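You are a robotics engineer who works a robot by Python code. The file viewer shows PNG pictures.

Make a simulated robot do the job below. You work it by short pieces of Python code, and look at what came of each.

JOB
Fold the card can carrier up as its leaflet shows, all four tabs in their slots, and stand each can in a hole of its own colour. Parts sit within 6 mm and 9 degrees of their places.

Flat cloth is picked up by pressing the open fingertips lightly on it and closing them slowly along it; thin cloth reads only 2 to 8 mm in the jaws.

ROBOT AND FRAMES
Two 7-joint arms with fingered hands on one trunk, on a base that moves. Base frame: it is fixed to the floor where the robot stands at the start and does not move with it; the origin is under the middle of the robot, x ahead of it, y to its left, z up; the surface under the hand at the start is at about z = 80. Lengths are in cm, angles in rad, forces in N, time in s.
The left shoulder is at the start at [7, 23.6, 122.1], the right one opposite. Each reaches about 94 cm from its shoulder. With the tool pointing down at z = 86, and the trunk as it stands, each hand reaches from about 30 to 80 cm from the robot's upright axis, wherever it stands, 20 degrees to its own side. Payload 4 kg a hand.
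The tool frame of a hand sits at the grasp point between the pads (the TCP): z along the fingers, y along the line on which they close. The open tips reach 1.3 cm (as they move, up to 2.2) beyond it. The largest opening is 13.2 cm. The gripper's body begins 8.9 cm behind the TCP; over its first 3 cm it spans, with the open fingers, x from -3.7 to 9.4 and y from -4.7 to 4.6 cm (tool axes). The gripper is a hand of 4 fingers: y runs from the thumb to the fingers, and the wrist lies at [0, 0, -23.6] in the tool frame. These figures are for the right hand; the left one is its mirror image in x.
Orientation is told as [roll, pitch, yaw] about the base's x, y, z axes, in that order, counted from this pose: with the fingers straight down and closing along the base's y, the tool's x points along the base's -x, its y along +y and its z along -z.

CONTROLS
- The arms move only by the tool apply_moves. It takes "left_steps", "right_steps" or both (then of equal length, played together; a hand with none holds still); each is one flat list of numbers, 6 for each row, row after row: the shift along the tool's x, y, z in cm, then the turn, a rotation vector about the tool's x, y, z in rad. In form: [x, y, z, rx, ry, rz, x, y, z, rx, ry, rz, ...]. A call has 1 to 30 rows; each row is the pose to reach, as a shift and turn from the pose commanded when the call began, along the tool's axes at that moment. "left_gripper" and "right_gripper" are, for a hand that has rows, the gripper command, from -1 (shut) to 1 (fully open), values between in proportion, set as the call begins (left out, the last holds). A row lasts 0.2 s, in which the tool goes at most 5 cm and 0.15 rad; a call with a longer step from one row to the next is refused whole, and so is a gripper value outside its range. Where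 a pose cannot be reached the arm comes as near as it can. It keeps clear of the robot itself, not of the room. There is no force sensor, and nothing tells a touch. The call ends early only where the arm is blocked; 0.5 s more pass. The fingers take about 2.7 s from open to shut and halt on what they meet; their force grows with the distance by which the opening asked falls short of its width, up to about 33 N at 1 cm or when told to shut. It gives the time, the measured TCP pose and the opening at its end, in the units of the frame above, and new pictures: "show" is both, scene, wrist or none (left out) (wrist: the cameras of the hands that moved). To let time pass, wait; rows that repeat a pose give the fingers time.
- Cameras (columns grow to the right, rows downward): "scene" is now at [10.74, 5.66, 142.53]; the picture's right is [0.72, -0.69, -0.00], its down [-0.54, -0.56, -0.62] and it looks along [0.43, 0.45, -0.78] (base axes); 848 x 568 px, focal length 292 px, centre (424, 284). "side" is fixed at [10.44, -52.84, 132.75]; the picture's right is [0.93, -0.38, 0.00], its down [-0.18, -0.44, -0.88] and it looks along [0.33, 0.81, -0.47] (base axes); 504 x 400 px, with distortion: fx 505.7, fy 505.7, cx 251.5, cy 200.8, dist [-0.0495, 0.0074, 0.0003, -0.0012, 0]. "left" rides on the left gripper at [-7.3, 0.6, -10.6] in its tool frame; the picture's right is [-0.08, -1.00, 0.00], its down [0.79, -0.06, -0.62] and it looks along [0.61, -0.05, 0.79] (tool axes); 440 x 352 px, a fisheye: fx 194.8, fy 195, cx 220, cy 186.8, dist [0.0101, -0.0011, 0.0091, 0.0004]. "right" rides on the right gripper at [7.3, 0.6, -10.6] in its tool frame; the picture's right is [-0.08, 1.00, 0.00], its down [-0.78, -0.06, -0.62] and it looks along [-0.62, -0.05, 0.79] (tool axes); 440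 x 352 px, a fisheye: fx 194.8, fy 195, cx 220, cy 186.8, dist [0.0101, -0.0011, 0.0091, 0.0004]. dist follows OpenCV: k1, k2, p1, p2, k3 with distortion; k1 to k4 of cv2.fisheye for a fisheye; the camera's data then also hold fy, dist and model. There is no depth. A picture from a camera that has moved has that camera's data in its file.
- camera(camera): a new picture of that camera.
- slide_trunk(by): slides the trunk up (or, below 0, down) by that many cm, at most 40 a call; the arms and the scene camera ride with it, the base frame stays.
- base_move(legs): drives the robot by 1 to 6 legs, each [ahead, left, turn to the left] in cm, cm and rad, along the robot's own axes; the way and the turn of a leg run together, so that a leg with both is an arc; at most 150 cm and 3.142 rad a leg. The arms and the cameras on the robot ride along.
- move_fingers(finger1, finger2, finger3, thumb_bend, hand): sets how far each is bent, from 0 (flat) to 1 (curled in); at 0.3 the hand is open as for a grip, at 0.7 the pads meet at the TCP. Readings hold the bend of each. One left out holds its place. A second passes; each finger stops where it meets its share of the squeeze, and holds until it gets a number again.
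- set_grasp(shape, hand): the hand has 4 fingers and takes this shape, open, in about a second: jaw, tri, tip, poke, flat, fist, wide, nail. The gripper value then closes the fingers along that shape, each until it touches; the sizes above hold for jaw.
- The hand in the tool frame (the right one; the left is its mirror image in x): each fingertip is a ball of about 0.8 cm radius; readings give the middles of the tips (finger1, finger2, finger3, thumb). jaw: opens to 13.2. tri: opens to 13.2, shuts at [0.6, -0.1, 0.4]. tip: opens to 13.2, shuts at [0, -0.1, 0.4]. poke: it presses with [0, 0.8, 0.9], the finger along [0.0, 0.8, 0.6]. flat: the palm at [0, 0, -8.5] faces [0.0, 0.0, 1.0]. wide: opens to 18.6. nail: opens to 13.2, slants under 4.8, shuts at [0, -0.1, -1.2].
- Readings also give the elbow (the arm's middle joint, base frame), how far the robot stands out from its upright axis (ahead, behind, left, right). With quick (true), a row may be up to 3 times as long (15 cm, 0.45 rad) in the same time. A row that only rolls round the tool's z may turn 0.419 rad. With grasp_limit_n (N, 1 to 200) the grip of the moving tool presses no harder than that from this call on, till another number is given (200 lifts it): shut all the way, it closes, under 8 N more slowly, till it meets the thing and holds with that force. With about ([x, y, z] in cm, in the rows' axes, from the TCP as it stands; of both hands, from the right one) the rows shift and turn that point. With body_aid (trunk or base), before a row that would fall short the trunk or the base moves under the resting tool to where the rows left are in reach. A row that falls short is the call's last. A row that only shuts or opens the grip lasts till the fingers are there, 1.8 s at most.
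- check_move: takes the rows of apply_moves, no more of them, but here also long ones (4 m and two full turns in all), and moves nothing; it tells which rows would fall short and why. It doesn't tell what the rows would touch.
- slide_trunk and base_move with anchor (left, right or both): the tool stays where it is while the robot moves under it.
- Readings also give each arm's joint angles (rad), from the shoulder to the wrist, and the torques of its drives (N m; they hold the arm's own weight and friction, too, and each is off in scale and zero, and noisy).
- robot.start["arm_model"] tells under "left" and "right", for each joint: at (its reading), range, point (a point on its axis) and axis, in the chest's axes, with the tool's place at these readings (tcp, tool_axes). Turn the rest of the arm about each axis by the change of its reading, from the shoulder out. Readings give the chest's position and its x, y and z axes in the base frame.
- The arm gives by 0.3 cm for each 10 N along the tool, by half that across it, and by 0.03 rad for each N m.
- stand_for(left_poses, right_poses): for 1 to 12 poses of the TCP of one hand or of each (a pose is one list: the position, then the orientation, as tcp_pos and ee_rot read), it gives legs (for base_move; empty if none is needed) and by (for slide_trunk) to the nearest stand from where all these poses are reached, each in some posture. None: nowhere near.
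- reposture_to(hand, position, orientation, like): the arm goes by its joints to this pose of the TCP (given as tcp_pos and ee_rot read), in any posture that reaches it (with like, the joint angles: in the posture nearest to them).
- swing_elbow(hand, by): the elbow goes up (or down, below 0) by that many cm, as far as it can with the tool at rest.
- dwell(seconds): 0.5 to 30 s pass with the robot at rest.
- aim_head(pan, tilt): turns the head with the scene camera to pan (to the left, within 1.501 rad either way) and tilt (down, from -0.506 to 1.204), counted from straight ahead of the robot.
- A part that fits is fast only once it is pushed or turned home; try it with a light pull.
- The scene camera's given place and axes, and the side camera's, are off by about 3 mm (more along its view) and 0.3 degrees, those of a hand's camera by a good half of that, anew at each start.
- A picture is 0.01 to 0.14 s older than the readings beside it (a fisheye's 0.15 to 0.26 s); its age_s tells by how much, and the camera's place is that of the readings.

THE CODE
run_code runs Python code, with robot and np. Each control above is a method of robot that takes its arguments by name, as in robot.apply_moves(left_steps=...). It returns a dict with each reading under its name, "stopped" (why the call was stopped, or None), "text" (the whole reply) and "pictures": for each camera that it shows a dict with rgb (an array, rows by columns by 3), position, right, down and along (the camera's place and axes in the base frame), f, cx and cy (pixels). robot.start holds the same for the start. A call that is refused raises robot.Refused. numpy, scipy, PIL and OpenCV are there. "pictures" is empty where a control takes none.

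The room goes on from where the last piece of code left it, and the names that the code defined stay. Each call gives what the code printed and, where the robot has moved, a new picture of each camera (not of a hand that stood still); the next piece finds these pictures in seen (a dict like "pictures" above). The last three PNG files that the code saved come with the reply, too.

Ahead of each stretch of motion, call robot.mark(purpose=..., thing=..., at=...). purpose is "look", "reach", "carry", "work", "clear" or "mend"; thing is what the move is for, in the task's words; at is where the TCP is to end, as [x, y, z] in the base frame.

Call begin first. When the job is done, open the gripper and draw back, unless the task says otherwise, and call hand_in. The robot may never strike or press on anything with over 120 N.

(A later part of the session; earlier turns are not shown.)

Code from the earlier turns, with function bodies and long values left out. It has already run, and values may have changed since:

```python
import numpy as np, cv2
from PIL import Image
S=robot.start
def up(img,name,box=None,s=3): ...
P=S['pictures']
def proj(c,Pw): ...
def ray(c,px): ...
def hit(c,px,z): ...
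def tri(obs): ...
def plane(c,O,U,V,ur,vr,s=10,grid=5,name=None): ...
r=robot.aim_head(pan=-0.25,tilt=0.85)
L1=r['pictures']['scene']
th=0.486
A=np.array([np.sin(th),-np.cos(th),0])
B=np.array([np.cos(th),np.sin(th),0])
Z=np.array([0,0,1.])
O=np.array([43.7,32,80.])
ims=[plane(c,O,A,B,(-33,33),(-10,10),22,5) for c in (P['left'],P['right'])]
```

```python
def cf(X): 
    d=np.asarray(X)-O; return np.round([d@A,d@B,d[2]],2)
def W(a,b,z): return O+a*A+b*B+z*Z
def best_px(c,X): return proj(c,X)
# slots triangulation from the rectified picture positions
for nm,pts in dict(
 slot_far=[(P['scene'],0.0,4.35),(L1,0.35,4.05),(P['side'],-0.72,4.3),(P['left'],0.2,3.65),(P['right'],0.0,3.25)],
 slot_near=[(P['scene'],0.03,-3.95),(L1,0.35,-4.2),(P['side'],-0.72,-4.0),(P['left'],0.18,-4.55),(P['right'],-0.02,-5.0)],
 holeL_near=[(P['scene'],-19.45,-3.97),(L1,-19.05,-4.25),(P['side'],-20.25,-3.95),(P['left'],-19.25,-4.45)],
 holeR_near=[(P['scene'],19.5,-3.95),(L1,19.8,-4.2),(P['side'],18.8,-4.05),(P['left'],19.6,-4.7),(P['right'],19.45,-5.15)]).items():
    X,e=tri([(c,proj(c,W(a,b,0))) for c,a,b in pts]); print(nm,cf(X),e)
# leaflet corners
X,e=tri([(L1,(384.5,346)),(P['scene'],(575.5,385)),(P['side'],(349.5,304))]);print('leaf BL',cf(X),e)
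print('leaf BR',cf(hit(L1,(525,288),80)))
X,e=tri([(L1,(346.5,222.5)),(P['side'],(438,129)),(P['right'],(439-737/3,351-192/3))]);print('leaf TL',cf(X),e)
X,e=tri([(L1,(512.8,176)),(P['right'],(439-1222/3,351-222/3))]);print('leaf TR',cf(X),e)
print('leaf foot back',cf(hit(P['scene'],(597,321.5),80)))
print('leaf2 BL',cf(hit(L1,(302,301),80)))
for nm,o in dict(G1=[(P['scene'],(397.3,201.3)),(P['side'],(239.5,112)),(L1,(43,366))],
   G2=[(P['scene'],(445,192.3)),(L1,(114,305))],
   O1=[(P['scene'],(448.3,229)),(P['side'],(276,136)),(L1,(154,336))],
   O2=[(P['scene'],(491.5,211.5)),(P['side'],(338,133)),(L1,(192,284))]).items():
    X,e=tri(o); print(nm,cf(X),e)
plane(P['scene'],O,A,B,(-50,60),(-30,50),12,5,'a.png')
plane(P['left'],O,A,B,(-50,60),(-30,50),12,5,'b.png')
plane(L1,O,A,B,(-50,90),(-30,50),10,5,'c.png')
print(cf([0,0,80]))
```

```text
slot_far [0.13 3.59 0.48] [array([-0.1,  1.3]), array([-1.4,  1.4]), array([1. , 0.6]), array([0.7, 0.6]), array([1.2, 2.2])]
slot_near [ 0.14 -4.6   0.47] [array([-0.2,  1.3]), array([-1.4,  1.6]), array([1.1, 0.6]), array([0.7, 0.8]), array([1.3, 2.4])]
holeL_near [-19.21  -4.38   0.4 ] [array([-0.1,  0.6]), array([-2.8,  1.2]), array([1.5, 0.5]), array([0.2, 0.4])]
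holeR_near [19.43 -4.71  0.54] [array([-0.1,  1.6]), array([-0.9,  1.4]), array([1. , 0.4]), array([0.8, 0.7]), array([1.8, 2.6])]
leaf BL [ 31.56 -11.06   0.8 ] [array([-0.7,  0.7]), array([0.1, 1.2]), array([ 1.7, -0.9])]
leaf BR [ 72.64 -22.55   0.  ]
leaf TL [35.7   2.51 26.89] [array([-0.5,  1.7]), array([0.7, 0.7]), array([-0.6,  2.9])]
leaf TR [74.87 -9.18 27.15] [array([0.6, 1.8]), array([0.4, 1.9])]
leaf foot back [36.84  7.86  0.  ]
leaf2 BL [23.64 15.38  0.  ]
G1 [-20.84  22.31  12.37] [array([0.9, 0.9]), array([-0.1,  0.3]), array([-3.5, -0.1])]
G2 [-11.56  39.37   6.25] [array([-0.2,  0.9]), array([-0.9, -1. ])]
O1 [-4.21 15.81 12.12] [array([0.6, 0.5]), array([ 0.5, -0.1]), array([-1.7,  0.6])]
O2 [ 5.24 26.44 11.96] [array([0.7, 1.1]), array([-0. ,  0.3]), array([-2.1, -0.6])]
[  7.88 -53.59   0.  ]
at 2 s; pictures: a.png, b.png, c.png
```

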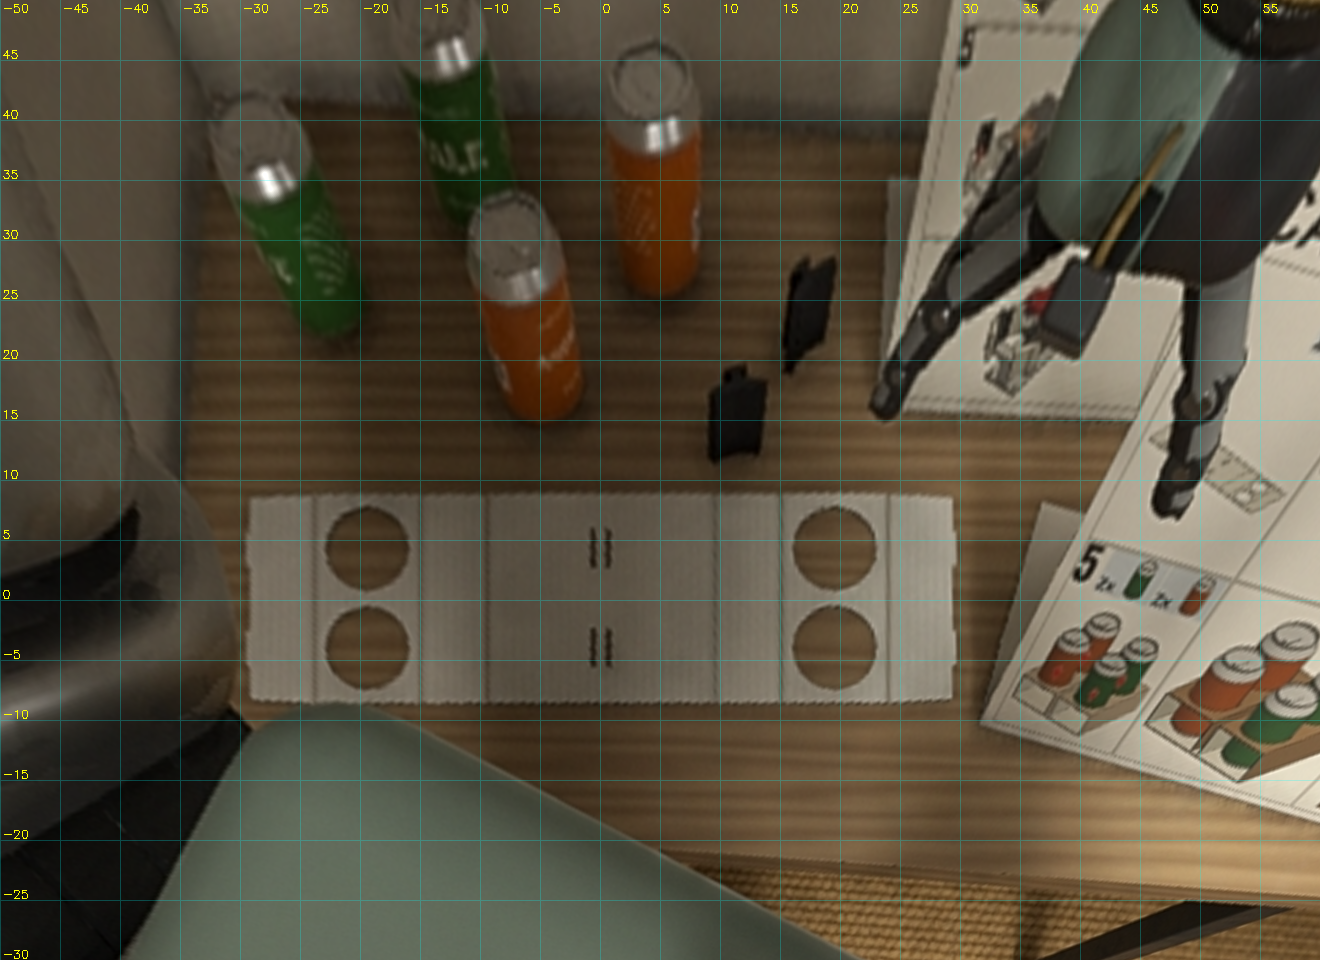

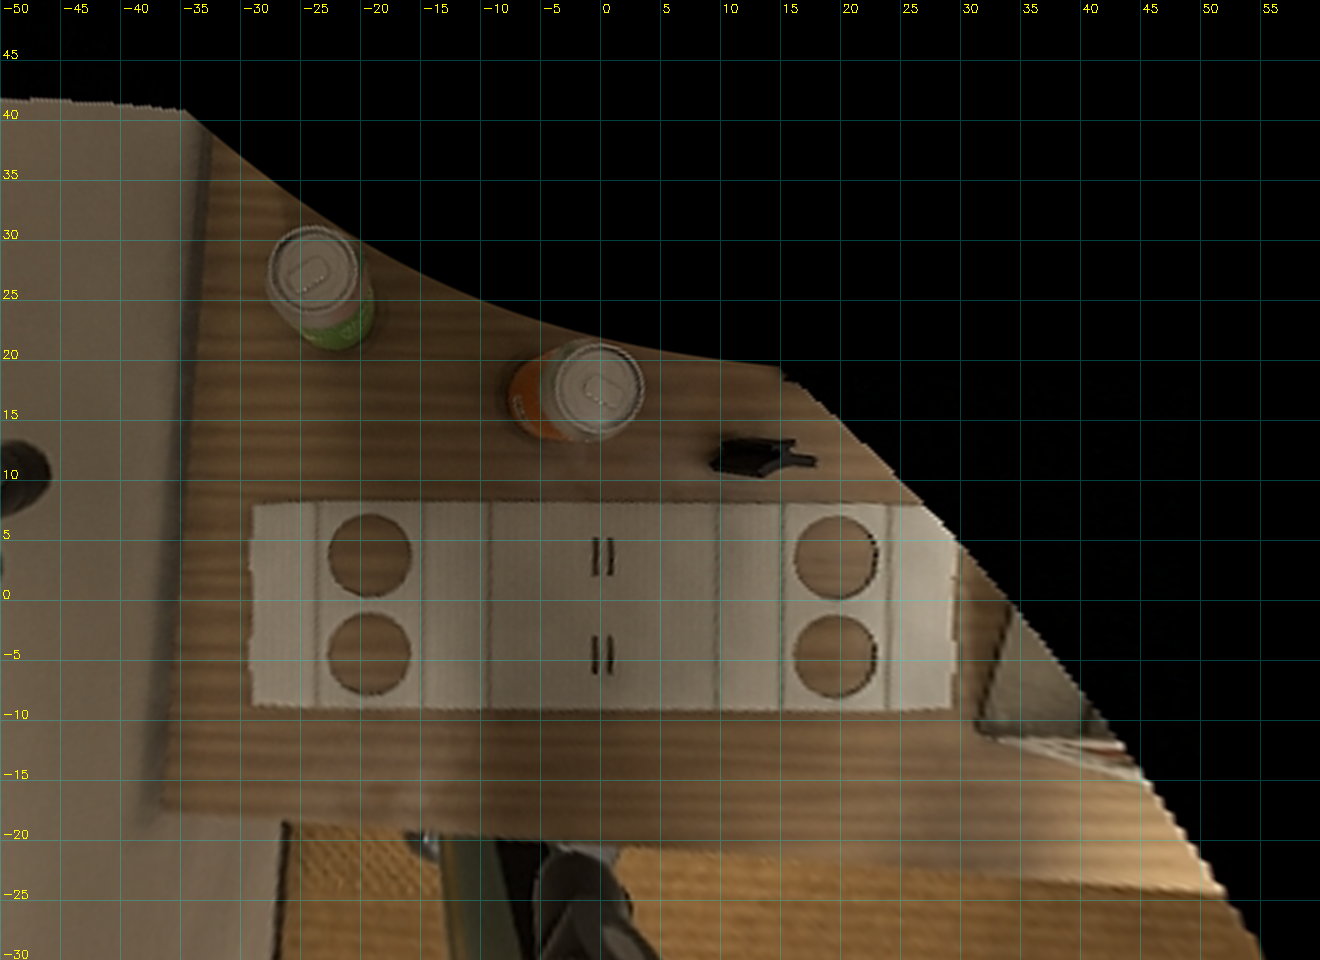

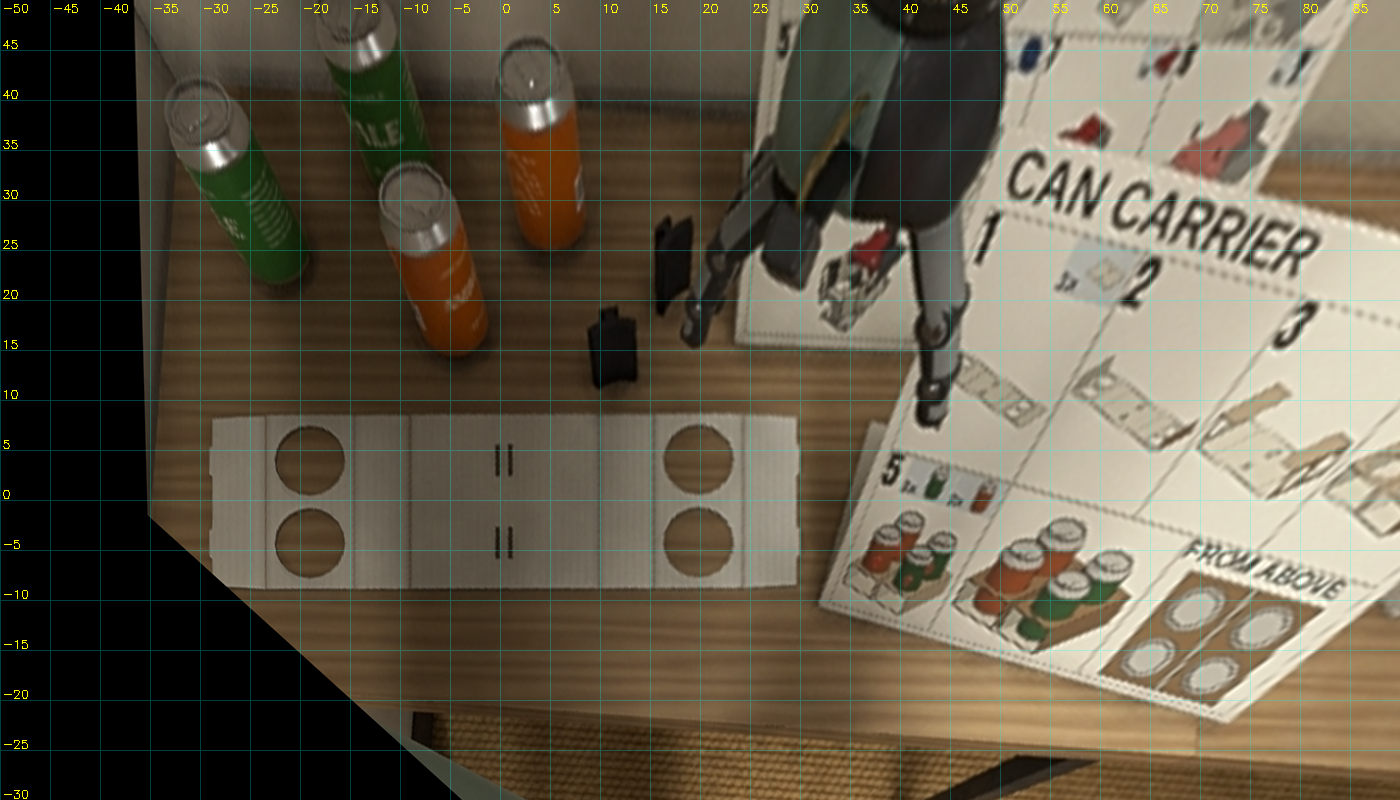

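```python
from scipy.spatial.transform import Rotation as Rot, Slerp
from scipy.optimize import least_squares
AM=S['arm_model']
R0=np.diag([-1.,1,-1])
def rpy2R(r): return Rot.from_euler('xyz',r).as_matrix()@R0
def R2rpy(R): return Rot.from_matrix(R@R0.T).as_euler('xyz')
def fk(h,q,pts=False):
    m=AM[h]; R=np.eye(3); t=np.zeros(3); out=[]
    for i in range(7):
        p=np.array(m['point'][i]); ax=np.array(m['axis'][i]); ax=ax/np.linalg.norm(ax)
        out.append(R@p+t)
        Ri=Rot.from_rotvec(ax*(q[i]-m['at'][i])).as_matrix()
        t=R@(p-Ri@p)+t; R=R@Ri
    T=R@np.array(m['tcp'])+t; Rt=R@np.array(m['tool_axes']).T
    return (T,Rt,np.array(out)) if pts else (T,Rt)
def ik(h,p,R,q0,w=0.02,qref=None):
    lo,hi=np.array(AM[h]['range']).T
    qref=q0 if qref is None else qref
    def f(q):
        T,Rt=fk(h,q)
        return np.r_[T-p,30*Rot.from_matrix(Rt@R.T).as_rotvec(),w*(q-qref)*np.array([1,1,1,1,1,1,.1])*10]
    s=least_squares(f,np.clip(q0,lo+.021,hi-.021),bounds=(lo+.02,hi-.02))
    return s.x,np.linalg.norm(s.fun[:6])
for h in ('left','right'):
    T,R,pp=fk(h,np.zeros(7),True); print(h,np.round(T,1),np.round(R.T,2).tolist(),np.round(pp,1).tolist())
# chest frame: x ahead, y left. level tool, thumb below
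def Rlevel(h,roll):
    # roll: fold angle of the flap; start y up, z ahead
    z=np.array([1.,0,0]); y=np.array([0,0,1.]); x=np.cross(y,z); R=np.c_[x,y,z]
    sg=-1 if h=='right' else 1
    return Rot.from_rotvec(z*sg*roll).as_matrix()@R
rng=np.random.default_rng(0)
for dz in (-42,-25):
  for roll,p in ((0,[58,-22,dz]),(np.pi/2,[58,-19,dz+4]),(np.pi,[58,-6,dz+9]),(1.5*np.pi,[58,4,dz+2])):
    sols=[]
    for q2 in (0.1,0.6,1.2):
        q0=np.array([0,q2,0,1.5,0,0,0.]); best=None
        for q7 in (-2,0,2):
            q0[6]=q7
            q,e=ik('right',np.array(p,float),Rlevel('right',roll),q0)
            if e<0.2: best=q;break
        if best is not None: print(dz,round(roll,2),np.round(best,2),np.round(fk('right',best,True)[2][3],0))
plane(P['left'],W(0,0,-80),A,B,(-60,160),(-200,10),5,20,'a.png')
```

```text
left [  6.9  23.5 -94.2] [[0.0, 1.0, 0.0], [1.0, -0.0, 0.0], [0.0, 0.0, -1.0]] [[6.6, 16.0, 0.1], [6.6, 23.4, 0.1], [6.6, 23.4, -10.3], [9.9, 23.4, -34.7], [6.8, 23.5, -62.7], [6.9, 23.5, -70.5], [6.9, 23.5, -76.0]]
right [  6.9 -23.6 -94.2] [[-0.0, 1.0, 0.0], [1.0, -0.0, 0.0], [0.0, 0.0, -1.0]] [[6.6, -16.4, 0.0], [6.6, -23.7, 0.0], [6.6, -23.7, -10.4], [9.8, -23.7, -34.7], [6.8, -23.6, -62.7], [6.8, -23.6, -70.6], [6.8, -23.6, -76.1]]
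-42 0 [-0.3  -0.01 -0.05  1.74  0.04  0.14 -0.01] [ -1. -23. -34.]
-42 0 [-0.29  0.13 -0.2   1.73  0.23  0.12  0.1 ] [ -0. -28. -34.]
-42 0 [-0.24  0.27 -0.37  1.72  0.43  0.09  0.22] [  1. -32. -33.]
-42 1.57 [-0.32 -0.05 -0.1   1.86  0.08  0.03 -1.65] [ -1. -21. -34.]
-42 1.57 [-0.29  0.1  -0.25  1.85  0.27  0.02 -1.55] [ -0. -26. -34.]
-42 1.57 [-0.24  0.25 -0.41  1.84  0.46 -0.01 -1.44] [  1. -31. -34.]
-42 3.14 [ 0.31  0.35 -1.3   1.78  1.25 -0.37 -2.98] [ 18. -33. -32.]
-42 3.14 [ 0.31  0.35 -1.3   1.78  1.25 -0.37 -2.98] [ 18. -33. -32.]
-42 3.14 [ 0.31  0.35 -1.3   1.78  1.25 -0.37 -2.98] [ 18. -33. -32.]
-42 4.71 [ 1.23 -0.12 -2.32  1.43 -0.76 -1.82 -1.64] [ 38. -17. -13.]
-42 4.71 [ 1.23 -0.12 -2.32  1.43 -0.76 -1.82 -1.64] [ 38. -17. -13.]
-42 4.71 [ 1.23 -0.12 -2.32  1.43 -0.77 -1.82 -1.64] [ 38. -17. -13.]
-25 0 [-0.3  -0.   -0.06  2.21  0.06 -0.34 -0.04] [ -0. -23. -34.]
-25 0 [-0.27  0.19 -0.21  2.2   0.27 -0.35  0.04] [  1. -30. -34.]
-25 0 [-0.21  0.39 -0.37  2.2   0.48 -0.37  0.12] [  3. -36. -32.]
-25 1.57 [-0.26 -0.09 -0.14  2.28  0.12 -0.45 -1.75] [  1. -20. -34.]
-25 1.57 [-0.22  0.11 -0.27  2.28  0.32 -0.46 -1.68] [  2. -27. -34.]
-25 1.57 [-0.15  0.3  -0.42  2.27  0.52 -0.48 -1.61] [  4. -33. -34.]
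-25 3.14 [-0.21 -0.38 -0.5   2.23  0.45 -0.41  2.48] [  3.  -9. -32.]
-25 3.14 [-0.17 -0.31 -0.54  2.22  0.54 -0.42  2.51] [  4. -12. -33.]
-25 3.14 [-0.08 -0.17 -0.64  2.22  0.71 -0.44  2.57] [  7. -16. -34.]
-25 4.71 [ 1.24  0.16 -1.75  1.85 -1.1  -1.96 -1.89] [ 39. -26. -12.]
-25 4.71 [ 1.24  0.16 -1.75  1.85 -1.1  -1.96 -1.89] [ 39. -26. -12.]
-25 4.71 [ 1.24  0.16 -1.75  1.85 -1.09 -1.96 -1.89] [ 39. -26. -12.]
at 2 s; pictures: a.png
```

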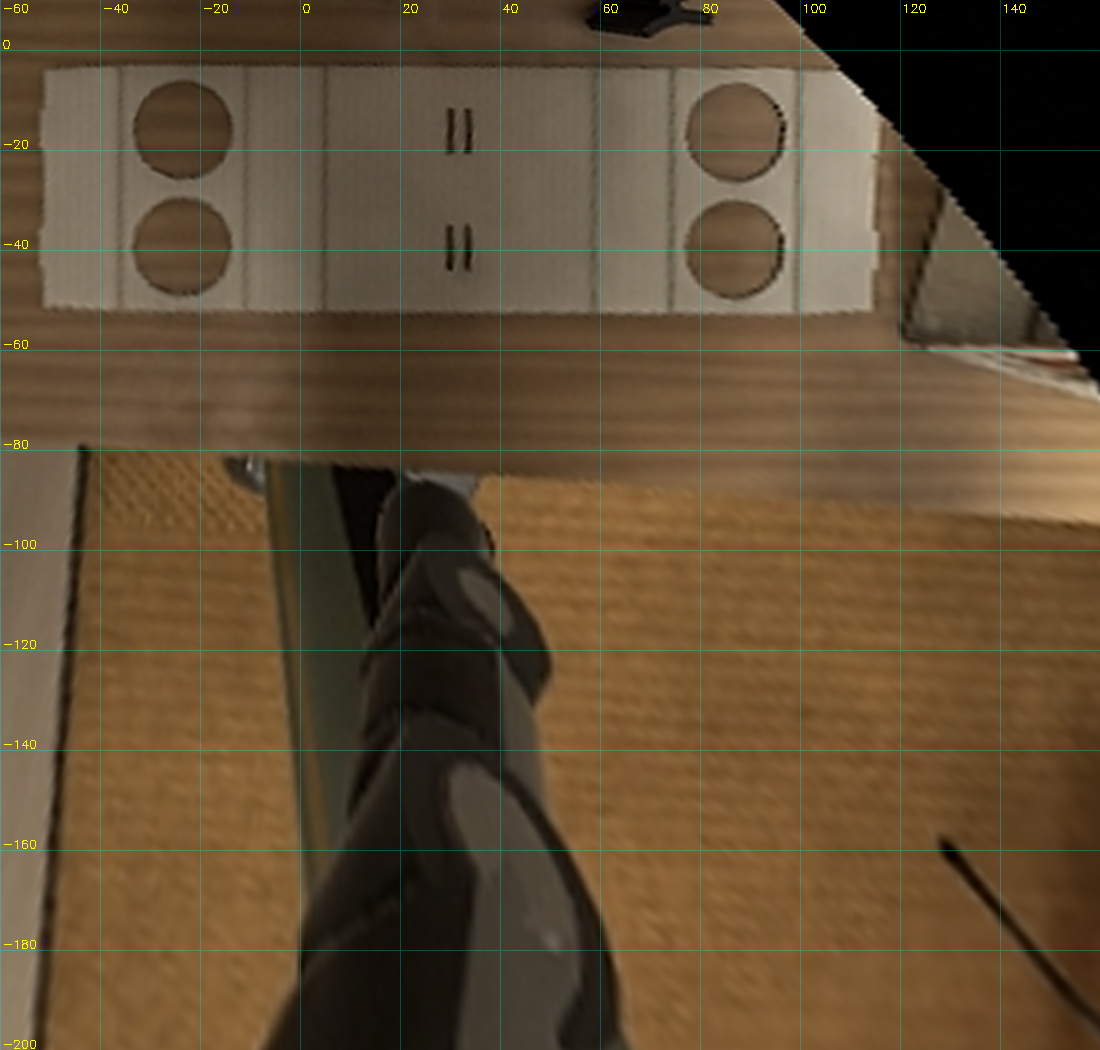

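```python
thT=0.406
U=np.array([np.sin(thT),-np.cos(thT),0]); V=np.array([np.cos(thT),np.sin(thT),0]); OT=W(0,-20.4,0)
def T(u,v,z): return OT+u*U+v*V+z*Z
def tf(X):
    d=np.asarray(X)-OT; return np.round(np.stack([d@U,d@V,d[...,2]],-1),2)
def Rhand(h,roll,pitch=0,yaw=0,head=thT):
    # thumb on top at roll 0; roll = fold direction; pitch down; yaw to the left
    z=np.array([1.,0,0]); y=np.array([0,0,-1.]); x=np.cross(y,z); R=np.c_[x,y,z]
    sg=-1 if h=='right' else 1
    return Rot.from_euler('z',head+yaw).as_matrix()@Rot.from_euler('y',pitch).as_matrix()@Rot.from_rotvec(z*sg*roll).as_matrix()@R
qs={h:np.array(S[h+'_joint angles']) for h in ('left','right')}
qt={}
for h,sy in (('left',1),('right',-1)):
    q,e=ik(h,np.array([58,sy*20,-18.]),Rhand(h,0.3,0.35,0,0),np.array([0.2,0,0,1.6,0,-0.5,2.8]))
    if e>0.3: q,e=ik(h,np.array([58,sy*20,-18.]),Rhand(h,0.3,0.35,0,0),np.array([0.2,0,0,1.6,0,-0.5,-2.8]))
    qt[h]=q; print(h,np.round(q,2),round(e,2))
    p0=fk(h,qs[h])[0]; p1=fk(h,q)[0]
    for t in np.linspace(0,1,11):
        Tt,R,pp=fk(h,qs[h]*(1-t)+q*t,True)
        d=Tt-p0; l=(p1-p0)/np.linalg.norm(p1-p0); s_=np.clip(d@l,0,np.linalg.norm(p1-p0))
        print(round(t,1),'tcp',np.round(Tt),'wrist',np.round(pp[5]),'elbow',np.round(pp[3]),'dev',round(np.linalg.norm(d-s_*l),1))
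print(tf([0,0,80]),tf(O),tf(W(31.6,-11,0)),tf(W(-37.4,0,0)))
```

```text
left [ 0.03 -0.37 -0.14  2.41  0.64 -1.12  1.96] 0.01
0.0 tcp [40. 53. -9.] wrist [40. 53. 15.] elbow [27. 25. 28.] dev 0.0
0.1 tcp [ 36.  60. -12.] wrist [38. 55. 11.] elbow [33. 24. 23.] dev 9.5
0.2 tcp [ 31.  67. -12.] wrist [35. 56.  9.] elbow [38. 23. 16.] dev 17.3
0.3 tcp [28. 71. -7.] wrist [34. 55.  9.] elbow [40. 22.  9.] dev 22.7
0.4 tcp [29. 74. -1.] wrist [34. 53.  9.] elbow [41. 20.  0.] dev 25.2
0.5 tcp [34. 72.  5.] wrist [36. 49.  8.] elbow [40. 19. -8.] dev 24.8
0.6 tcp [42. 67.  8.] wrist [38. 44.  7.] elbow [ 37.  17. -15.] dev 22.2
0.7 tcp [51. 58.  7.] wrist [40. 38.  3.] elbow [ 33.  16. -22.] dev 19.6
0.8 tcp [58. 47.  1.] wrist [40. 32. -1.] elbow [ 26.  14. -27.] dev 17.9
0.9 tcp [61. 34. -8.] wrist [39. 26. -6.] elbow [ 19.  12. -31.] dev 11.2
1.0 tcp [ 58.  20. -18.] wrist [ 36.  20. -10.] elbow [ 11.  10. -32.] dev 0.0
right [ 0.03 -0.38 -0.15  2.4   0.68 -1.11  1.91] 0.01
0.0 tcp [ 47.   6. -17.] wrist [47.  5.  7.] elbow [ 37. -22.  17.] dev 0.0
0.1 tcp [ 41.  18. -20.] wrist [43. 11.  3.] elbow [ 40. -20.  10.] dev 14.2
0.2 tcp [ 32.  28. -17.] wrist [37. 14.  1.] elbow [ 41. -19.   4.] dev 27.4
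0.3 tcp [25. 35. -8.] wrist [33. 15.  3.] elbow [ 41. -17.  -3.] dev 38.1
0.4 tcp [24. 37.  5.] wrist [31. 15.  5.] elbow [ 39. -16.  -9.] dev 44.9
0.5 tcp [29. 33. 16.] wrist [31. 12.  8.] elbow [ 37. -15. -15.] dev 47.2
0.6 tcp [39. 25. 23.] wrist [33.  7.  9.] elbow [ 33. -14. -20.] dev 44.9
0.7 tcp [51. 13. 21.] wrist [36.  0.  8.] elbow [ 29. -13. -25.] dev 39.1
0.8 tcp [59.  1. 12.] wrist [39. -7.  4.] elbow [ 23. -12. -28.] dev 30.6
0.9 tcp [ 62. -11.  -2.] wrist [ 39. -14.  -3.] elbow [ 17. -11. -31.] dev 17.0
1.0 tcp [ 58. -20. -18.] wrist [ 36. -20. -10.] elbow [ 11. -10. -32.] dev 0.0
[ 10.51 -32.45   0.  ] [-1.63 20.33  0.  ] [30.75 11.9   0.  ] [-38.91  17.35   0.  ]
at 2 s; pictures: none, as the robot has not moved
```

```python
def ik2(h,p,R,q2,q0=None):
    q0=np.array([0.3,q2,-0.1,1.5,0,-0.3,2.8]) if q0 is None else np.array(q0)
    def mk(x): return np.r_[x[0],q2,x[1:]]
    def f(x):
        T_,Rt=fk(h,mk(x)); return np.r_[T_-p,30*Rot.from_matrix(Rt@R.T).as_rotvec()]
    s=least_squares(f,np.r_[q0[0],q0[2:]]); return mk(s.x),np.linalg.norm(s.fun)
for nm,p,roll,pit in (('pre',[60,-15,-24],0.35,0.5),('drag0',[83,-9,-35],0.35,0.5),('drag1',[67,-9,-35],0.35,0.5),('gripR',[58,-22.5,-42],0.15,0),('gripL',[58,-30.7,-42],0.15,0),('s3',[58,-6,-33],3.4,0),('s4',[58,-1,-36],3.14,0)):
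    for q2 in (-0.1,0.05,0.25):
        q,e=ik2('right',np.array(p,float),Rhand('right',roll,pit,0,0),q2,[0.3,q2,-0.1,1.5,0,-0.3,np.pi-roll])
        print(nm,np.round(q,2),round(e,2),np.round(fk('right',q,True)[2][3]))
```

```text
pre [ 0.16 -0.1  -0.46  2.21  1.15 -1.11  1.9 ] 0.0 [ 15. -19. -33.]
pre [ 0.22  0.05 -0.56  2.2   1.22 -1.16  2.02] 0.0 [ 17. -24. -33.]
pre [ 0.61  0.25 -0.45  2.1  -2.33 -1.56  5.63] 0.0 [ 28. -31. -26.]
drag0 [ 0.59 -0.1  -0.35  1.16  0.33 -0.7   2.85] 0.0 [ 28. -19. -27.]
drag0 [ 0.65  0.05 -0.58  1.16  0.26 -0.76  3.16] 0.0 [ 30. -24. -26.]
drag0 [ 0.82  0.25 -0.97  1.17  0.1  -0.83  3.71] 0.0 [ 33. -30. -22.]
drag1 [ 0.14 -0.1  -0.44  1.79  0.61 -0.82  2.51] 0.0 [ 14. -19. -34.]
drag1 [ 0.21  0.05 -0.57  1.78  0.65 -0.88  2.69] 0.0 [ 16. -24. -33.]
drag1 [ 0.33  0.25 -0.79  1.78  0.67 -0.98  2.97] 0.0 [ 20. -30. -32.]
gripR [-0.3  -0.1   0.07  1.74 -0.1   0.13  2.9 ] 0.0 [ -1. -20. -34.]
gripR [-0.3   0.05 -0.09  1.74  0.1   0.13  3.02] 0.0 [ -1. -25. -34.]
gripR [-0.26  0.25 -0.32  1.73  0.38  0.1   3.19] 0.0 [  1. -31. -34.]
gripL [-0.25 -0.1   0.34  1.71 -0.36  0.12  2.94] 0.0 [  1. -21. -34.]
gripL [-0.29  0.05  0.17  1.72 -0.15  0.14  3.06] 0.0 [ -0. -26. -34.]
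gripL [-0.31  0.25 -0.05  1.72  0.12  0.15  3.23] 0.0 [ -0. -32. -33.]
s3 [-0.23 -0.1  -0.5   1.87  0.47 -0.04 -0.5 ] 0.0 [  1. -19. -34.]
s3 [-0.13  0.05 -0.67  1.85  0.68 -0.09 -0.39] 0.0 [  5. -23. -35.]
s3 [ 0.09  0.25 -1.    1.82  1.01 -0.22 -0.22] 0.0 [ 11. -30. -34.]
s4 [-0.14 -0.1  -0.66  1.68  0.64  0.05 -0.17] 0.0 [  4. -18. -34.]
s4 [ 0.01  0.05 -0.9   1.65  0.9  -0.06 -0.01] 0.0 [  9. -23. -35.]
s4 [ 0.5   0.25 -1.59  1.57  1.44 -0.48  0.3 ] 0.61 [ 23. -29. -30.]
at 2 s; pictures: none, as the robot has not moved
```

```python
ST=r
def show(r,hs=('left','right')):
    global ST
    ST=r
    print('t',r['time_s'],'stopped',r['stopped'],'base',r['robot x, y, heading'],tf(np.r_[r['robot x, y, heading'][:2],80])[:2],'chest z',r['chest position'][2])
    for h in hs:
        print(h,'tcp',tf(r[h+'_tcp_pos']),'rot',r[h+'_ee_rot'],'w',r[h+'_grip_width'],'q',r[h+'_joint angles'],'elb',tf(r[h+'_elbow']),'tq',r[h+'_joint torques'])
def leg_to(u,v,head):
    x,y,h0=ST['robot x, y, heading']; d=T(u,v,0)[:2]-np.array([x,y]); w=head-h0
    d=np.array([[np.cos(h0),np.sin(h0)],[-np.sin(h0),np.cos(h0)]])@d
    if abs(w)>1e-4:
        M=np.array([[np.sin(w),-(1-np.cos(w))],[1-np.cos(w),np.sin(w)]])/w; d=np.linalg.solve(M,d)
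    return [float(d[0]),float(d[1]),float(w)]
lg=leg_to(28,-74,-0.005); print(lg)
robot.mark(purpose="reach",thing="the card can carrier",at=[float(x) for x in T(12,5,20)])
r=robot.base_move(legs=[lg]); show(r)
```

```text
[-31.23024939830518, -32.82446302923425, 0.0]
t 5.0 stopped None base [-31.27, -32.72, 0.003] [ 28.22 -74.1 ] chest z 122.06
left tcp [ -4.44 -15.14  32.71] rot [-0.003, 0.003, 0.001] w 13.18 q [2.548, -0.03, 1.977, 1.808, 0.935, 0.86, -1.861] elb [ 15.46 -38.35  70.16] tq [11.69, -5.21, -3.2, -5.84, -0.14, 0.07, 0.03]
right tcp [ 41.61 -27.3   25.07] rot [-0.001, 0.002, 0.001] w 13.2 q [2.079, 0.028, -1.768, 1.564, -1.395, 0.506, 1.531] elb [ 63.   -47.72  58.55] tq [17.54, 3.48, 7.44, -3.51, 0.1, 0.05, -0.02]
at 5 s; pictures: scene, right, left, side
```

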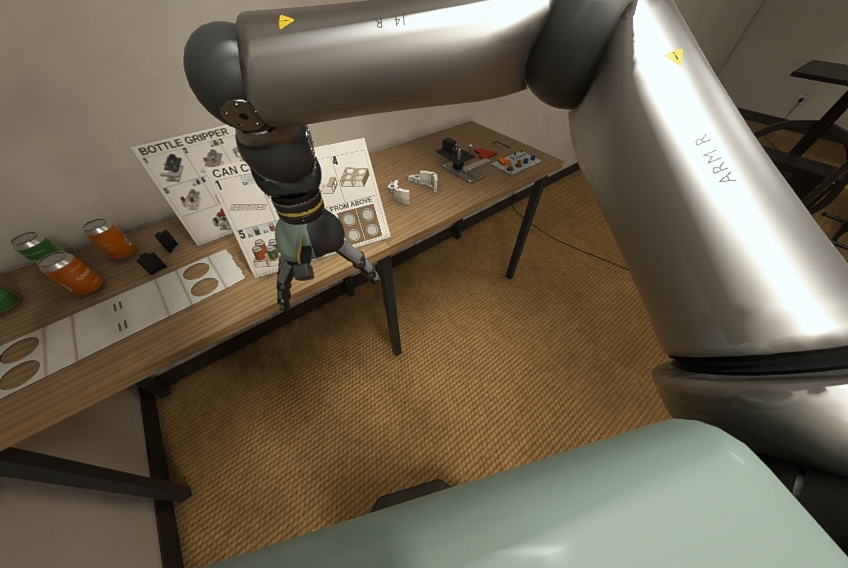

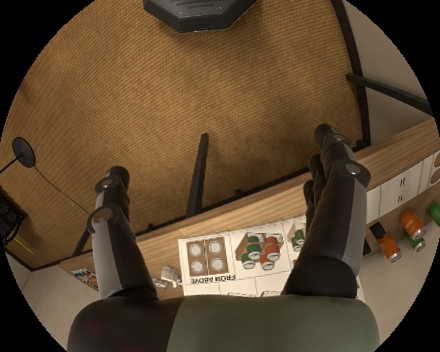

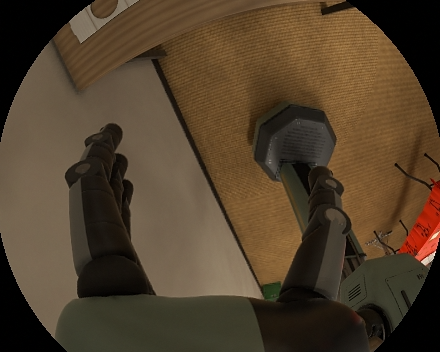

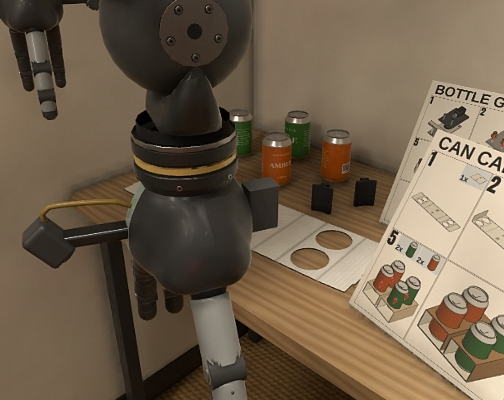

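```python
def chest():
    return np.array(ST['chest position']),np.array(ST['chest axes']).T
def fl(x): return [float(v) for v in np.ravel(x)]
cp,cR=chest()
for h,sy in (('right',-1),('left',1)):
    p=np.array([66,sy*18,-22.]); R=Rhand(h,0.5,0.5,0,0)
    q,e=ik2(h,p,R,0.05,[0.3,0.05,-0.3,1.8,0.5,-0.8,2.4]); print(h,np.round(q,2),e)
    robot.mark(purpose="reach",thing="the card can carrier",at=fl(cp+cR@p))
    try:
        r=robot.reposture_to(hand=h,position=fl(cp+cR@p),orientation=fl(R2rpy(cR@R)),like=fl(q)); show(r)
    except robot.Refused as ex:
        print('refused',ex); break
```

```text
right [ 0.28  0.05 -0.34  2.08  0.69 -1.25  2.26] 1.0133242327006867e-13
t 8.2 stopped None base [-31.27, -32.71, 0.003] [ 28.21 -74.1 ] chest z 122.01
left tcp [ -4.34 -15.22  32.87] rot [-0.003, 0.003, 0.001] w 13.18 q [2.548, -0.028, 1.977, 1.806, 0.937, 0.862, -1.861] elb [ 15.27 -38.68  70.4 ] tq [12.27, -5.97, -3.31, -5.71, -0.08, -0.04, -0.01]
right tcp [ 70.74 -19.93  19.69] rot [-1.008, 0.434, 1.829] w 13.2 q [2.189, 0.457, -2.539, 2.098, -0.578, -0.873, -0.696] elb [ 75.7  -56.8   58.33] tq [17.5, -2.84, 6.61, -2.78, 0.4, -0.88, -0.02]
left [ 0.27  0.05 -0.32  2.09  0.64 -1.25  2.29] 4.6844243588194626e-14
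refused it found no way there; nothing moved
at 8 s; pictures: scene, right, side
```

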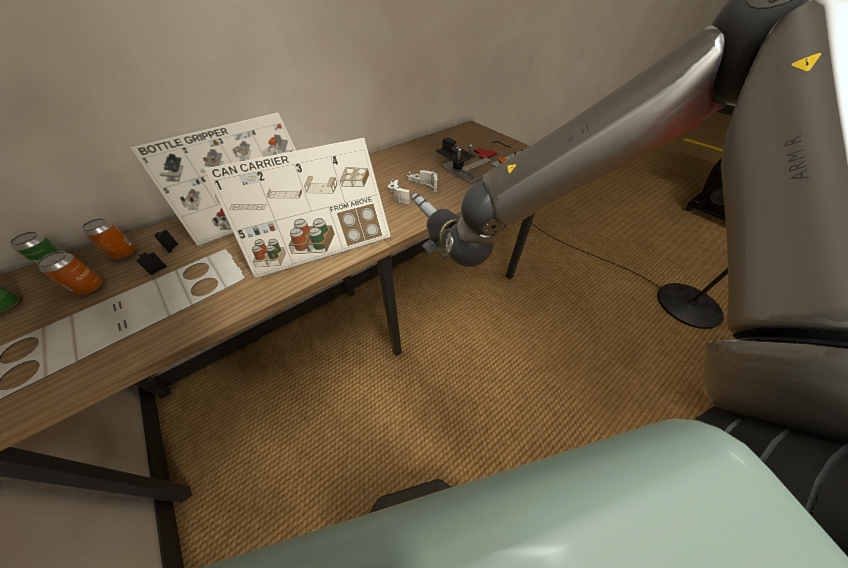

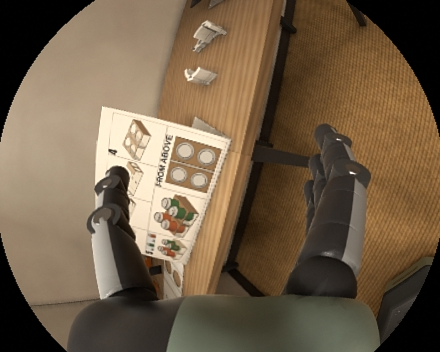

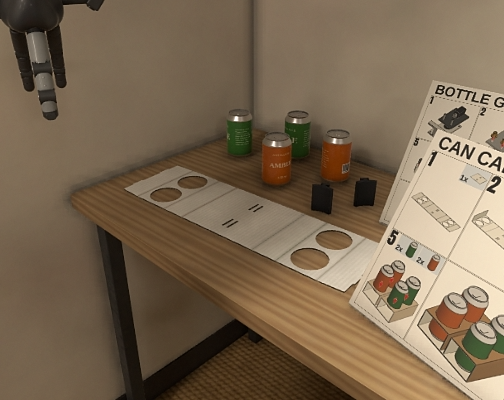

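```python
import time
HB,HW,HT,HF=9.45,5.55,8.85,5.35
def chain(sg,a1,a2,a3):
    # crease points (u,z) relative to the card's middle; sg=+1 right, -1 left
    p1=np.array([HB,0.]); p2=p1+HW*np.array([np.cos(a1),np.sin(a1)])
    p3=p2+HT*np.array([np.cos(a1+a2),np.sin(a1+a2)]); d=np.array([np.cos(a1+a2+a3),np.sin(a1+a2+a3)])
    m=np.array([sg,1]); return p1*m,p2*m,p3*m,d*m
def swivel(h,q):
    Tt,R,pp=fk(h,q,True); s=pp[1]; w=pp[5]; e=pp[3]; n=(w-s)/np.linalg.norm(w-s)
    d=e-s-((e-s)@n)*n; dn=np.array([0,0,-1.]); dn=dn-(dn@n)*n; dn/=np.linalg.norm(dn)
    o=np.cross(n,dn); 
    if o[1]*(1 if h=='left' else -1)<0: o=-o
    return np.arctan2(d@o,d@dn)
def ikpsi(h,p,R,psi,q0):
    def f(q):
        T_,Rt=fk(h,q); d=(swivel(h,q)-psi+np.pi)%(2*np.pi)-np.pi
        return np.r_[T_-p,30*Rot.from_matrix(Rt@R.T).as_rotvec(),10*d]
    s=least_squares(f,q0,method='lm',max_nfev=200); return s.x,np.linalg.norm(s.fun)
uc=-1.0
def foldposes(h):
    sg=1 if h=='right' else -1; out=[]
    for a2,a3 in ((0,0),(0,1.0),(0,2.0),(1.0,1.57),(2.0,1.57)):
        p1,p2,p3,d=chain(sg,0,a2,a3); g=p3+2.6*d; out.append((uc+g[0],g[1],a2+a3))
    return out
t0=time.time()
for h,psis,q0 in (('right',(1.6,2.0,2.4),[2.0,.4,-2.3,1.6,-.5,-1.2,0]),('left',(-1.6,-2.0,-2.4),[2.0,-.1,2.2,1.6,.8,-1.2,0])):
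  for ur,vr,zc in ((10,-61,122),(10,-61,102),(18,-61,102)):
    for psi in psis:
        q=np.array(q0,float); print(h,ur,vr,zc,psi)
        for k,(u,z,roll) in enumerate(foldposes(h)):
            p=np.array([-3-vr-.3,-(u-ur),80+z-zc])
            q,e=ikpsi(h,p,Rhand(h,roll,0,0,0),psi,q)
            if k in (0,4):
                el=fk(h,q,True)[2][3]; print('   ',np.round(q,2),round(e,2),'elbow u',round(ur-el[1]),'x,y,z',np.round(el))
print(time.time()-t0)
```

```text
right 10 -61 122 1.6
    [ 0.7   0.39 -1.55  1.36 -2.04 -2.58  0.73] 0.0 elbow u 44 x,y,z [ 28. -34. -25.]
    [ 0.99  0.06 -1.8   1.47 -1.59 -2.14 -3.28] 0.0 elbow u 33 x,y,z [ 35. -23. -20.]
right 10 -61 122 2.0
    [ 0.96  0.35 -1.98  1.45 -1.76 -2.28  0.75] 0.0 elbow u 43 x,y,z [ 33. -33. -20.]
    [ 1.31  0.01 -2.23  1.65 -0.75 -1.88 -3.74] 0.0 elbow u 32 x,y,z [ 40. -22. -11.]
right 10 -61 122 2.4
    [ 1.22  0.22 -2.42  1.59 -1.23 -1.98  0.54] 0.0 elbow u 39 x,y,z [ 38. -29. -14.]
    [ 1.5  -0.25 -2.8   1.65  0.76 -1.88 -4.67] 0.0 elbow u 24 x,y,z [ 40. -14.  -5.]
right 10 -61 102 1.6
    [ 1.07  0.65 -1.51  2.15 -1.75 -2.04  0.14] 0.0 elbow u 52 x,y,z [ 33. -42. -14.]
    [ 1.37  0.29 -1.69  2.07 -0.78 -1.9  -4.28] 0.0 elbow u 41 x,y,z [ 40. -31.  -7.]
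right 10 -61 102 2.0
    [ 1.49  0.6  -2.03  2.2  -1.26 -1.91  0.06] 0.0 elbow u 51 x,y,z [ 37. -41.  -4.]
    [ 1.74  0.19 -2.18  2.1   0.12 -1.85 -4.67] 0.0 elbow u 38 x,y,z [ 41. -28.   4.]
right 10 -61 102 2.4
    [ 1.85  0.39 -2.52  2.24 -0.57 -1.82 -0.15] 0.0 elbow u 45 x,y,z [ 39. -35.   7.]
    [ 1.96 -0.11 -2.57  2.06  0.98 -1.93 -5.03] 0.0 elbow u 28 x,y,z [ 39. -18.  11.]
right 18 -61 102 1.6
    [ 1.18  0.46 -1.65  2.09 -1.39 -2.   -0.13] 0.0 elbow u 54 x,y,z [ 37. -36. -12.]
    [ 1.38  0.07 -1.71  1.88 -0.64 -1.9  -4.38] 0.0 elbow u 41 x,y,z [ 41. -23.  -7.]
right 18 -61 102 2.0
    [ 1.58  0.39 -2.14  2.14 -0.72 -1.87 -0.35] 0.0 elbow u 52 x,y,z [ 40. -34.  -1.]
    [ 1.71 -0.05 -2.19  1.89  0.48 -1.88 -4.98] 0.0 elbow u 37 x,y,z [ 41. -19.   3.]
right 18 -61 102 2.4
    [ 1.86  0.14 -2.6   2.16  0.14 -1.84 -0.7 ] 0.0 elbow u 45 x,y,z [ 40. -27.   8.]
    [ 1.89 -0.34 -2.55  1.79  1.34 -2.04 -5.39] 0.0 elbow u 28 x,y,z [ 38. -10.   8.]
left 10 -61 122 -1.6
    [ 0.77 -0.25  1.67  1.31  1.93 -2.46 -0.68] 0.0 elbow u -8 x,y,z [ 31.  18. -25.]
    [ 0.58 -0.71  1.21  1.66  2.3  -2.65 -4.3 ] 0.0 elbow u 7 x,y,z [ 23.   3. -23.]
left 10 -61 122 -2.0
    [ 1.02 -0.2   2.08  1.43  1.59 -2.14 -0.63] 0.0 elbow u -9 x,y,z [ 35.  19. -19.]
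    [ 0.91 -0.74  1.72  1.72  2.04 -2.44 -4.39] 0.0 elbow u 8 x,y,z [ 28.   2. -17.]
left 10 -61 122 -2.4
    [ 1.31 -0.06  2.56  1.62  0.71 -1.87 -0.12] 0.0 elbow u -13 x,y,z [ 40.  23. -11.]
    [ 1.25 -0.63  2.23  1.78  1.7  -2.21 -4.4 ] 0.0 elbow u 5 x,y,z [ 34.   5. -11.]
left 10 -61 102 -1.6
    [ 1.16 -0.52  1.62  2.11  1.48 -2.01  0.06] 0.0 elbow u 1 x,y,z [ 36.   9. -13.]
    [ 0.99 -0.91  1.21  2.31  2.32 -1.96 -4.13] 0.0 elbow u 12 x,y,z [ 27.  -2. -12.]
left 10 -61 102 -2.0
    [ 1.56 -0.45  2.12  2.16  0.86 -1.88  0.24] 0.0 elbow u -1 x,y,z [39. 11. -2.]
    [ 1.5  -0.92  1.84  2.33  2.   -1.88 -4.18] 0.0 elbow u 12 x,y,z [30. -2. -2.]
left 10 -61 102 -2.4
    [ 1.86 -0.21  2.58  2.19  0.04 -1.83  0.55] 0.0 elbow u -8 x,y,z [40. 18.  8.]
    [ 1.93 -0.74  2.4   2.35  1.59 -1.8  -4.18] 0.0 elbow u 9 x,y,z [33.  1.  7.]
left 18 -61 102 -1.6
    [ 1.23 -0.32  1.71  2.    1.18 -1.98  0.28] 0.0 elbow u 2 x,y,z [ 39.  16. -12.]
    [ 1.15 -0.78  1.37  2.33  1.82 -1.85 -3.67] 0.0 elbow u 17 x,y,z [ 31.   1. -10.]
left 18 -61 102 -2.0
    [ 1.6  -0.23  2.19  2.06  0.37 -1.87  0.62] 0.0 elbow u 0 x,y,z [41. 18. -1.]
    [ 1.65 -0.76  1.97  2.36  1.35 -1.77 -3.63] 0.0 elbow u 16 x,y,z [34.  2.  1.]
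left 18 -61 102 -2.4
    [ 1.84  0.04  2.63  2.05 -0.58 -1.88  1.05] 0.0 elbow u -8 x,y,z [41. 26.  7.]
    [ 2.06 -0.54  2.51  2.38  0.73 -1.71 -3.49] 0.0 elbow u 11 x,y,z [35.  7. 12.]
4.061962842941284
at 8 s; pictures: none, as the robot has not moved
```

```python
def fkb(h,Q):
    m=AM[h]; n=len(Q); R=np.tile(np.eye(3),(n,1,1)); t=np.zeros((n,3)); out=[]
    for i in range(7):
        p=np.array(m['point'][i]); ax=np.array(m['axis'][i]); ax=ax/np.linalg.norm(ax)
        out.append(R@p+t)
        Ri=Rot.from_rotvec((Q[:,i]-m['at'][i])[:,None]*ax).as_matrix()
        t=np.einsum('nij,nj->ni',R,p-Ri@p)+t; R=R@Ri
    return R@np.array(m['tcp'])+t,R@np.array(m['tool_axes']).T,np.stack(out,1)
def hop(h,qa,qb,n=21):
    ts=np.linspace(0,1,n)[:,None]; Tt,R,pp=fkb(h,qa*(1-ts)+qb*ts)
    l=Tt[-1]-Tt[0]; L=np.linalg.norm(l); l=l/L; d=Tt-Tt[0]; s_=np.clip(d@l,0,L)
    dev=np.linalg.norm(d-s_[:,None]*l,axis=1).max(); sink=min(Tt[0,2],Tt[-1,2])-Tt[:,2].min()
    return dev,sink,np.linalg.norm(np.diff(Tt,axis=0),axis=1).sum(),Tt,R,pp
from scipy.optimize import minimize
cp,cR=chest()
def envpen(h,Tt,pp):
    X=tf(Tt@cR.T+cp); E=tf(pp[:,3]@cR.T+cp); sy=1 if h=='left' else -1
    pen=np.maximum(0,-24-X[:,0]).max()**2+np.maximum(0,-26-E[:,0]).max()**2
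    pen+=np.minimum(np.maximum(0,X[:,1]+8),np.maximum(0,40-X[:,2])).max()**2
    pen+=np.maximum(0,17-sy*pp[:,3,1]).max()**2+np.maximum(0,6-sy*Tt[:,1]).max()**2+np.maximum(0,32-Tt[:,0]).max()**2
    return pen
res={}
for h in ('right','left'):
    qa=np.array(ST[h+'_joint angles']); lo,hi=np.array(AM[h]['range']).T
    sy=1 if h=='left' else -1
    pg=np.array([70,sy*16,-22.]); Rg=Rhand(h,0.5,0.4,0,0)
    qg,_=ik2(h,pg,Rg,0.05,[0.3,0.05,-0.3,1.8,0.5,-0.8,2.4])
    def cost(q):
        dev,sink,L,Tt,R,pp=hop(h,qa,q)
        d2,s2,L2,T2,R2,p2=hop(h,q,qg)
        return L+L2+20*(np.abs(q-qa).max()+np.abs(q-qg).max())+5*(max(0,dev-16)**2+max(0,sink-2)**2+max(0,d2-16)**2+max(0,s2-2)**2+envpen(h,Tt,pp)+envpen(h,T2,p2))
    best=None
    for k in range(6):
        q0=np.clip((qa+qg)/2+rng.normal(0,0.4,7),lo+.1,hi-.1)
        s=minimize(cost,q0,method='Powell',bounds=list(zip(lo+.1,hi-.1)),options=dict(maxfev=1200))
        if best is None or s.fun<best.fun: best=s
    q=best.x; res[h]=(q,qg); print(h,round(best.fun,1),np.round(q,2),np.round(qg,2))
    for a_,b_ in ((qa,q),(q,qg)):
        dev,sink,L,Tt,R,pp=hop(h,a_,b_,6); print(' dev',round(dev,1),round(sink,1),round(L,1)); print(np.c_[np.round(Tt),np.round(pp[:,3]),np.round(R[:,:,2],1)])
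```

```text
right 118.3 [ 1.05  0.84 -1.31  2.05 -0.21 -1.38  0.84] [ 0.31  0.05 -0.34  1.96  0.49 -1.07  2.47]
 dev 12.0 1.0 26.6
[[ 66.  -18.  -22.   34.  -37.   17.    0.9   0.   -0.5]
 [ 64.  -10.  -23.   36.  -39.   10.    0.9   0.1  -0.5]
 [ 64.   -6.  -23.   37.  -41.    4.    0.9   0.2  -0.4]
 [ 65.   -7.  -22.   35.  -43.   -3.    0.9   0.1  -0.4]
 [ 66.  -12.  -22.   33.  -45.   -8.    0.9   0.   -0.4]
 [ 67.  -20.  -22.   29.  -47.  -12.    0.9  -0.2  -0.4]]
 dev 11.3 0.0 27.3
[[ 67.  -20.  -22.   29.  -47.  -12.    0.9  -0.2  -0.4]
 [ 67.  -12.  -20.   30.  -43.  -17.    0.9  -0.   -0.4]
 [ 68.   -7.  -18.   29.  -39.  -22.    0.9   0.1  -0.4]
 [ 69.   -6.  -16.   27.  -34.  -26.    0.9   0.1  -0.3]
 [ 70.  -10.  -17.   24.  -29.  -30.    0.9   0.1  -0.3]
 [ 70.  -16.  -22.   20.  -24.  -32.    0.9  -0.   -0.4]]
left 528.8 [ 1.91 -0.26  0.91  2.27  1.36 -0.92 -0.21] [ 0.3   0.05 -0.33  1.96  0.47 -1.07  2.48]
 dev 10.3 0.1 41.0
[[40.  53.  -9.  27.  25.  28.   0.  -0.  -1. ]
 [41.  58.  -9.  30.  24.  26.   0.2  0.2 -1. ]
 [41.  63.  -5.  33.  22.  23.   0.4  0.4 -0.8]
 [42.  66.   2.  35.  20.  20.   0.5  0.6 -0.6]
 [42.  66.  12.  37.  19.  17.   0.6  0.7 -0.2]
 [43.  60.  22.  38.  17.  13.   0.7  0.7  0.2]]
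 dev 15.8 0.0 79.6
[[ 43.   60.   22.   38.   17.   13.    0.7   0.7   0.2]
 [ 45.   60.   25.   41.   18.    3.    0.7   0.7   0.2]
 [ 53.   54.   25.   40.   20.   -7.    0.7   0.6   0.2]
 [ 64.   44.   18.   37.   21.  -18.    0.9   0.5   0.2]
 [ 72.   30.    2.   29.   23.  -26.    1.    0.2  -0. ]
 [ 70.   16.  -22.   20.   24.  -32.    0.9   0.   -0.4]]
at 8 s; pictures: none, as the robot has not moved
```

```python
def repost(h,q):
    cp,cR=chest(); p,R=fk(h,q)
    r=robot.reposture_to(hand=h,position=fl(cp+cR@p),orientation=fl(R2rpy(cR@R)),like=fl(q)); show(r,(h,)); return r
robot.mark(purpose="mend",thing="the card can carrier",at=fl(cp+cR@fk('right',res['right'][1])[0]))
r=repost('right',res['right'][0])
if np.abs(np.array(r['right_joint angles'])-res['right'][0]).max()<0.5: r=repost('right',res['right'][1])
def envpen(h,Tt,pp):
    X=tf(Tt@cR.T+cp); E=tf(pp[:,3]@cR.T+cp); sy=1 if h=='left' else -1
    pen=np.maximum(0,-20-X[:,0]).max()**2+np.maximum(0,-24-E[:,0]).max()**2
    pen+=np.minimum(np.maximum(0,X[:,1]-3),np.maximum(0,40-X[:,2])).max()**2
    pen+=np.maximum(0,19-sy*pp[:,3,1]).max()**2+np.maximum(0,6-sy*Tt[:,1]).max()**2+np.maximum(0,32-Tt[:,0]).max()**2
    return pen
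h='left'; qa=np.array(ST[h+'_joint angles']); qg=res['left'][1]; best=None
for k in range(12):
    q0=np.clip((qa+qg)/2+rng.normal(0,0.6,7),lo+.1,hi-.1)
    s=minimize(cost,q0,method='Powell',bounds=list(zip(lo+.1,hi-.1)),options=dict(maxfev=1200))
    if best is None or s.fun<best.fun: best=s
q=best.x; res[h]=(q,qg); print(h,round(best.fun,1),np.round(q,2),np.round(qg,2))
for a_,b_ in ((qa,q),(q,qg)):
    dev,sink,L,Tt,R,pp=hop(h,a_,b_,6); print(' dev',round(dev,1),round(sink,1),round(L,1)); print(np.c_[np.round(Tt),np.round(pp[:,3]),np.round(R[:,:,2],1)])
```

```text
t 12.1 stopped None base [-31.27, -32.71, 0.003] [ 28.21 -74.1 ] chest z 122.03
right tcp [ 72.35 -19.95  19.3 ] rot [1.013, -0.75, -1.353] w 13.2 q [1.03, 0.846, -1.299, 2.072, -0.185, -1.386, 0.806] elb [ 83.17 -65.71  29.85] tq [15.9, 3.07, 9.51, 3.8, 1.47, -0.16, 0.14]
t 15.0 stopped None base [-31.27, -32.71, 0.003] [ 28.21 -74.1 ] chest z 122.2
right tcp [ 70.38 -15.64  19.86] rot [-1.115, 0.455, 1.786] w 13.2 q [2.107, 0.387, -2.532, 1.976, -0.497, -0.949, -0.74] elb [ 74.77 -53.99  56.47] tq [18.68, -0.95, 6.79, -3.26, 0.32, -0.94, -0.05]
left 170.8 [ 0.87 -0.21  1.18  2.17  1.37 -1.9   0.73] [ 0.3   0.05 -0.33  1.96  0.47 -1.07  2.48]
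 dev 13.3 1.8 33.4
[[ 40.   53.   -9.   27.   25.   28.    0.   -0.   -1. ]
 [ 44.   58.  -17.   35.   24.   20.    0.2   0.2  -1. ]
 [ 46.   63.  -20.   40.   23.   10.    0.4   0.4  -0.8]
 [ 49.   65.  -20.   41.   22.   -1.    0.6   0.5  -0.6]
 [ 51.   61.  -19.   39.   20.  -12.    0.8   0.4  -0.4]
 [ 53.   52.  -19.   34.   19.  -21.    1.    0.1  -0.2]]
 dev 8.8 0.0 45.2
[[ 53.   52.  -19.   34.   19.  -21.    1.    0.1  -0.2]
 [ 56.   51.  -17.   32.   20.  -24.    0.9   0.1  -0.4]
 [ 61.   48.  -16.   30.   21.  -26.    0.9   0.2  -0.5]
 [ 66.   42.  -15.   27.   22.  -28.    0.9   0.2  -0.5]
 [ 70.   31.  -17.   24.   23.  -30.    0.9   0.2  -0.4]
 [ 70.   16.  -22.   20.   24.  -32.    0.9   0.   -0.4]]
at 15 s; pictures: scene, right, side
```

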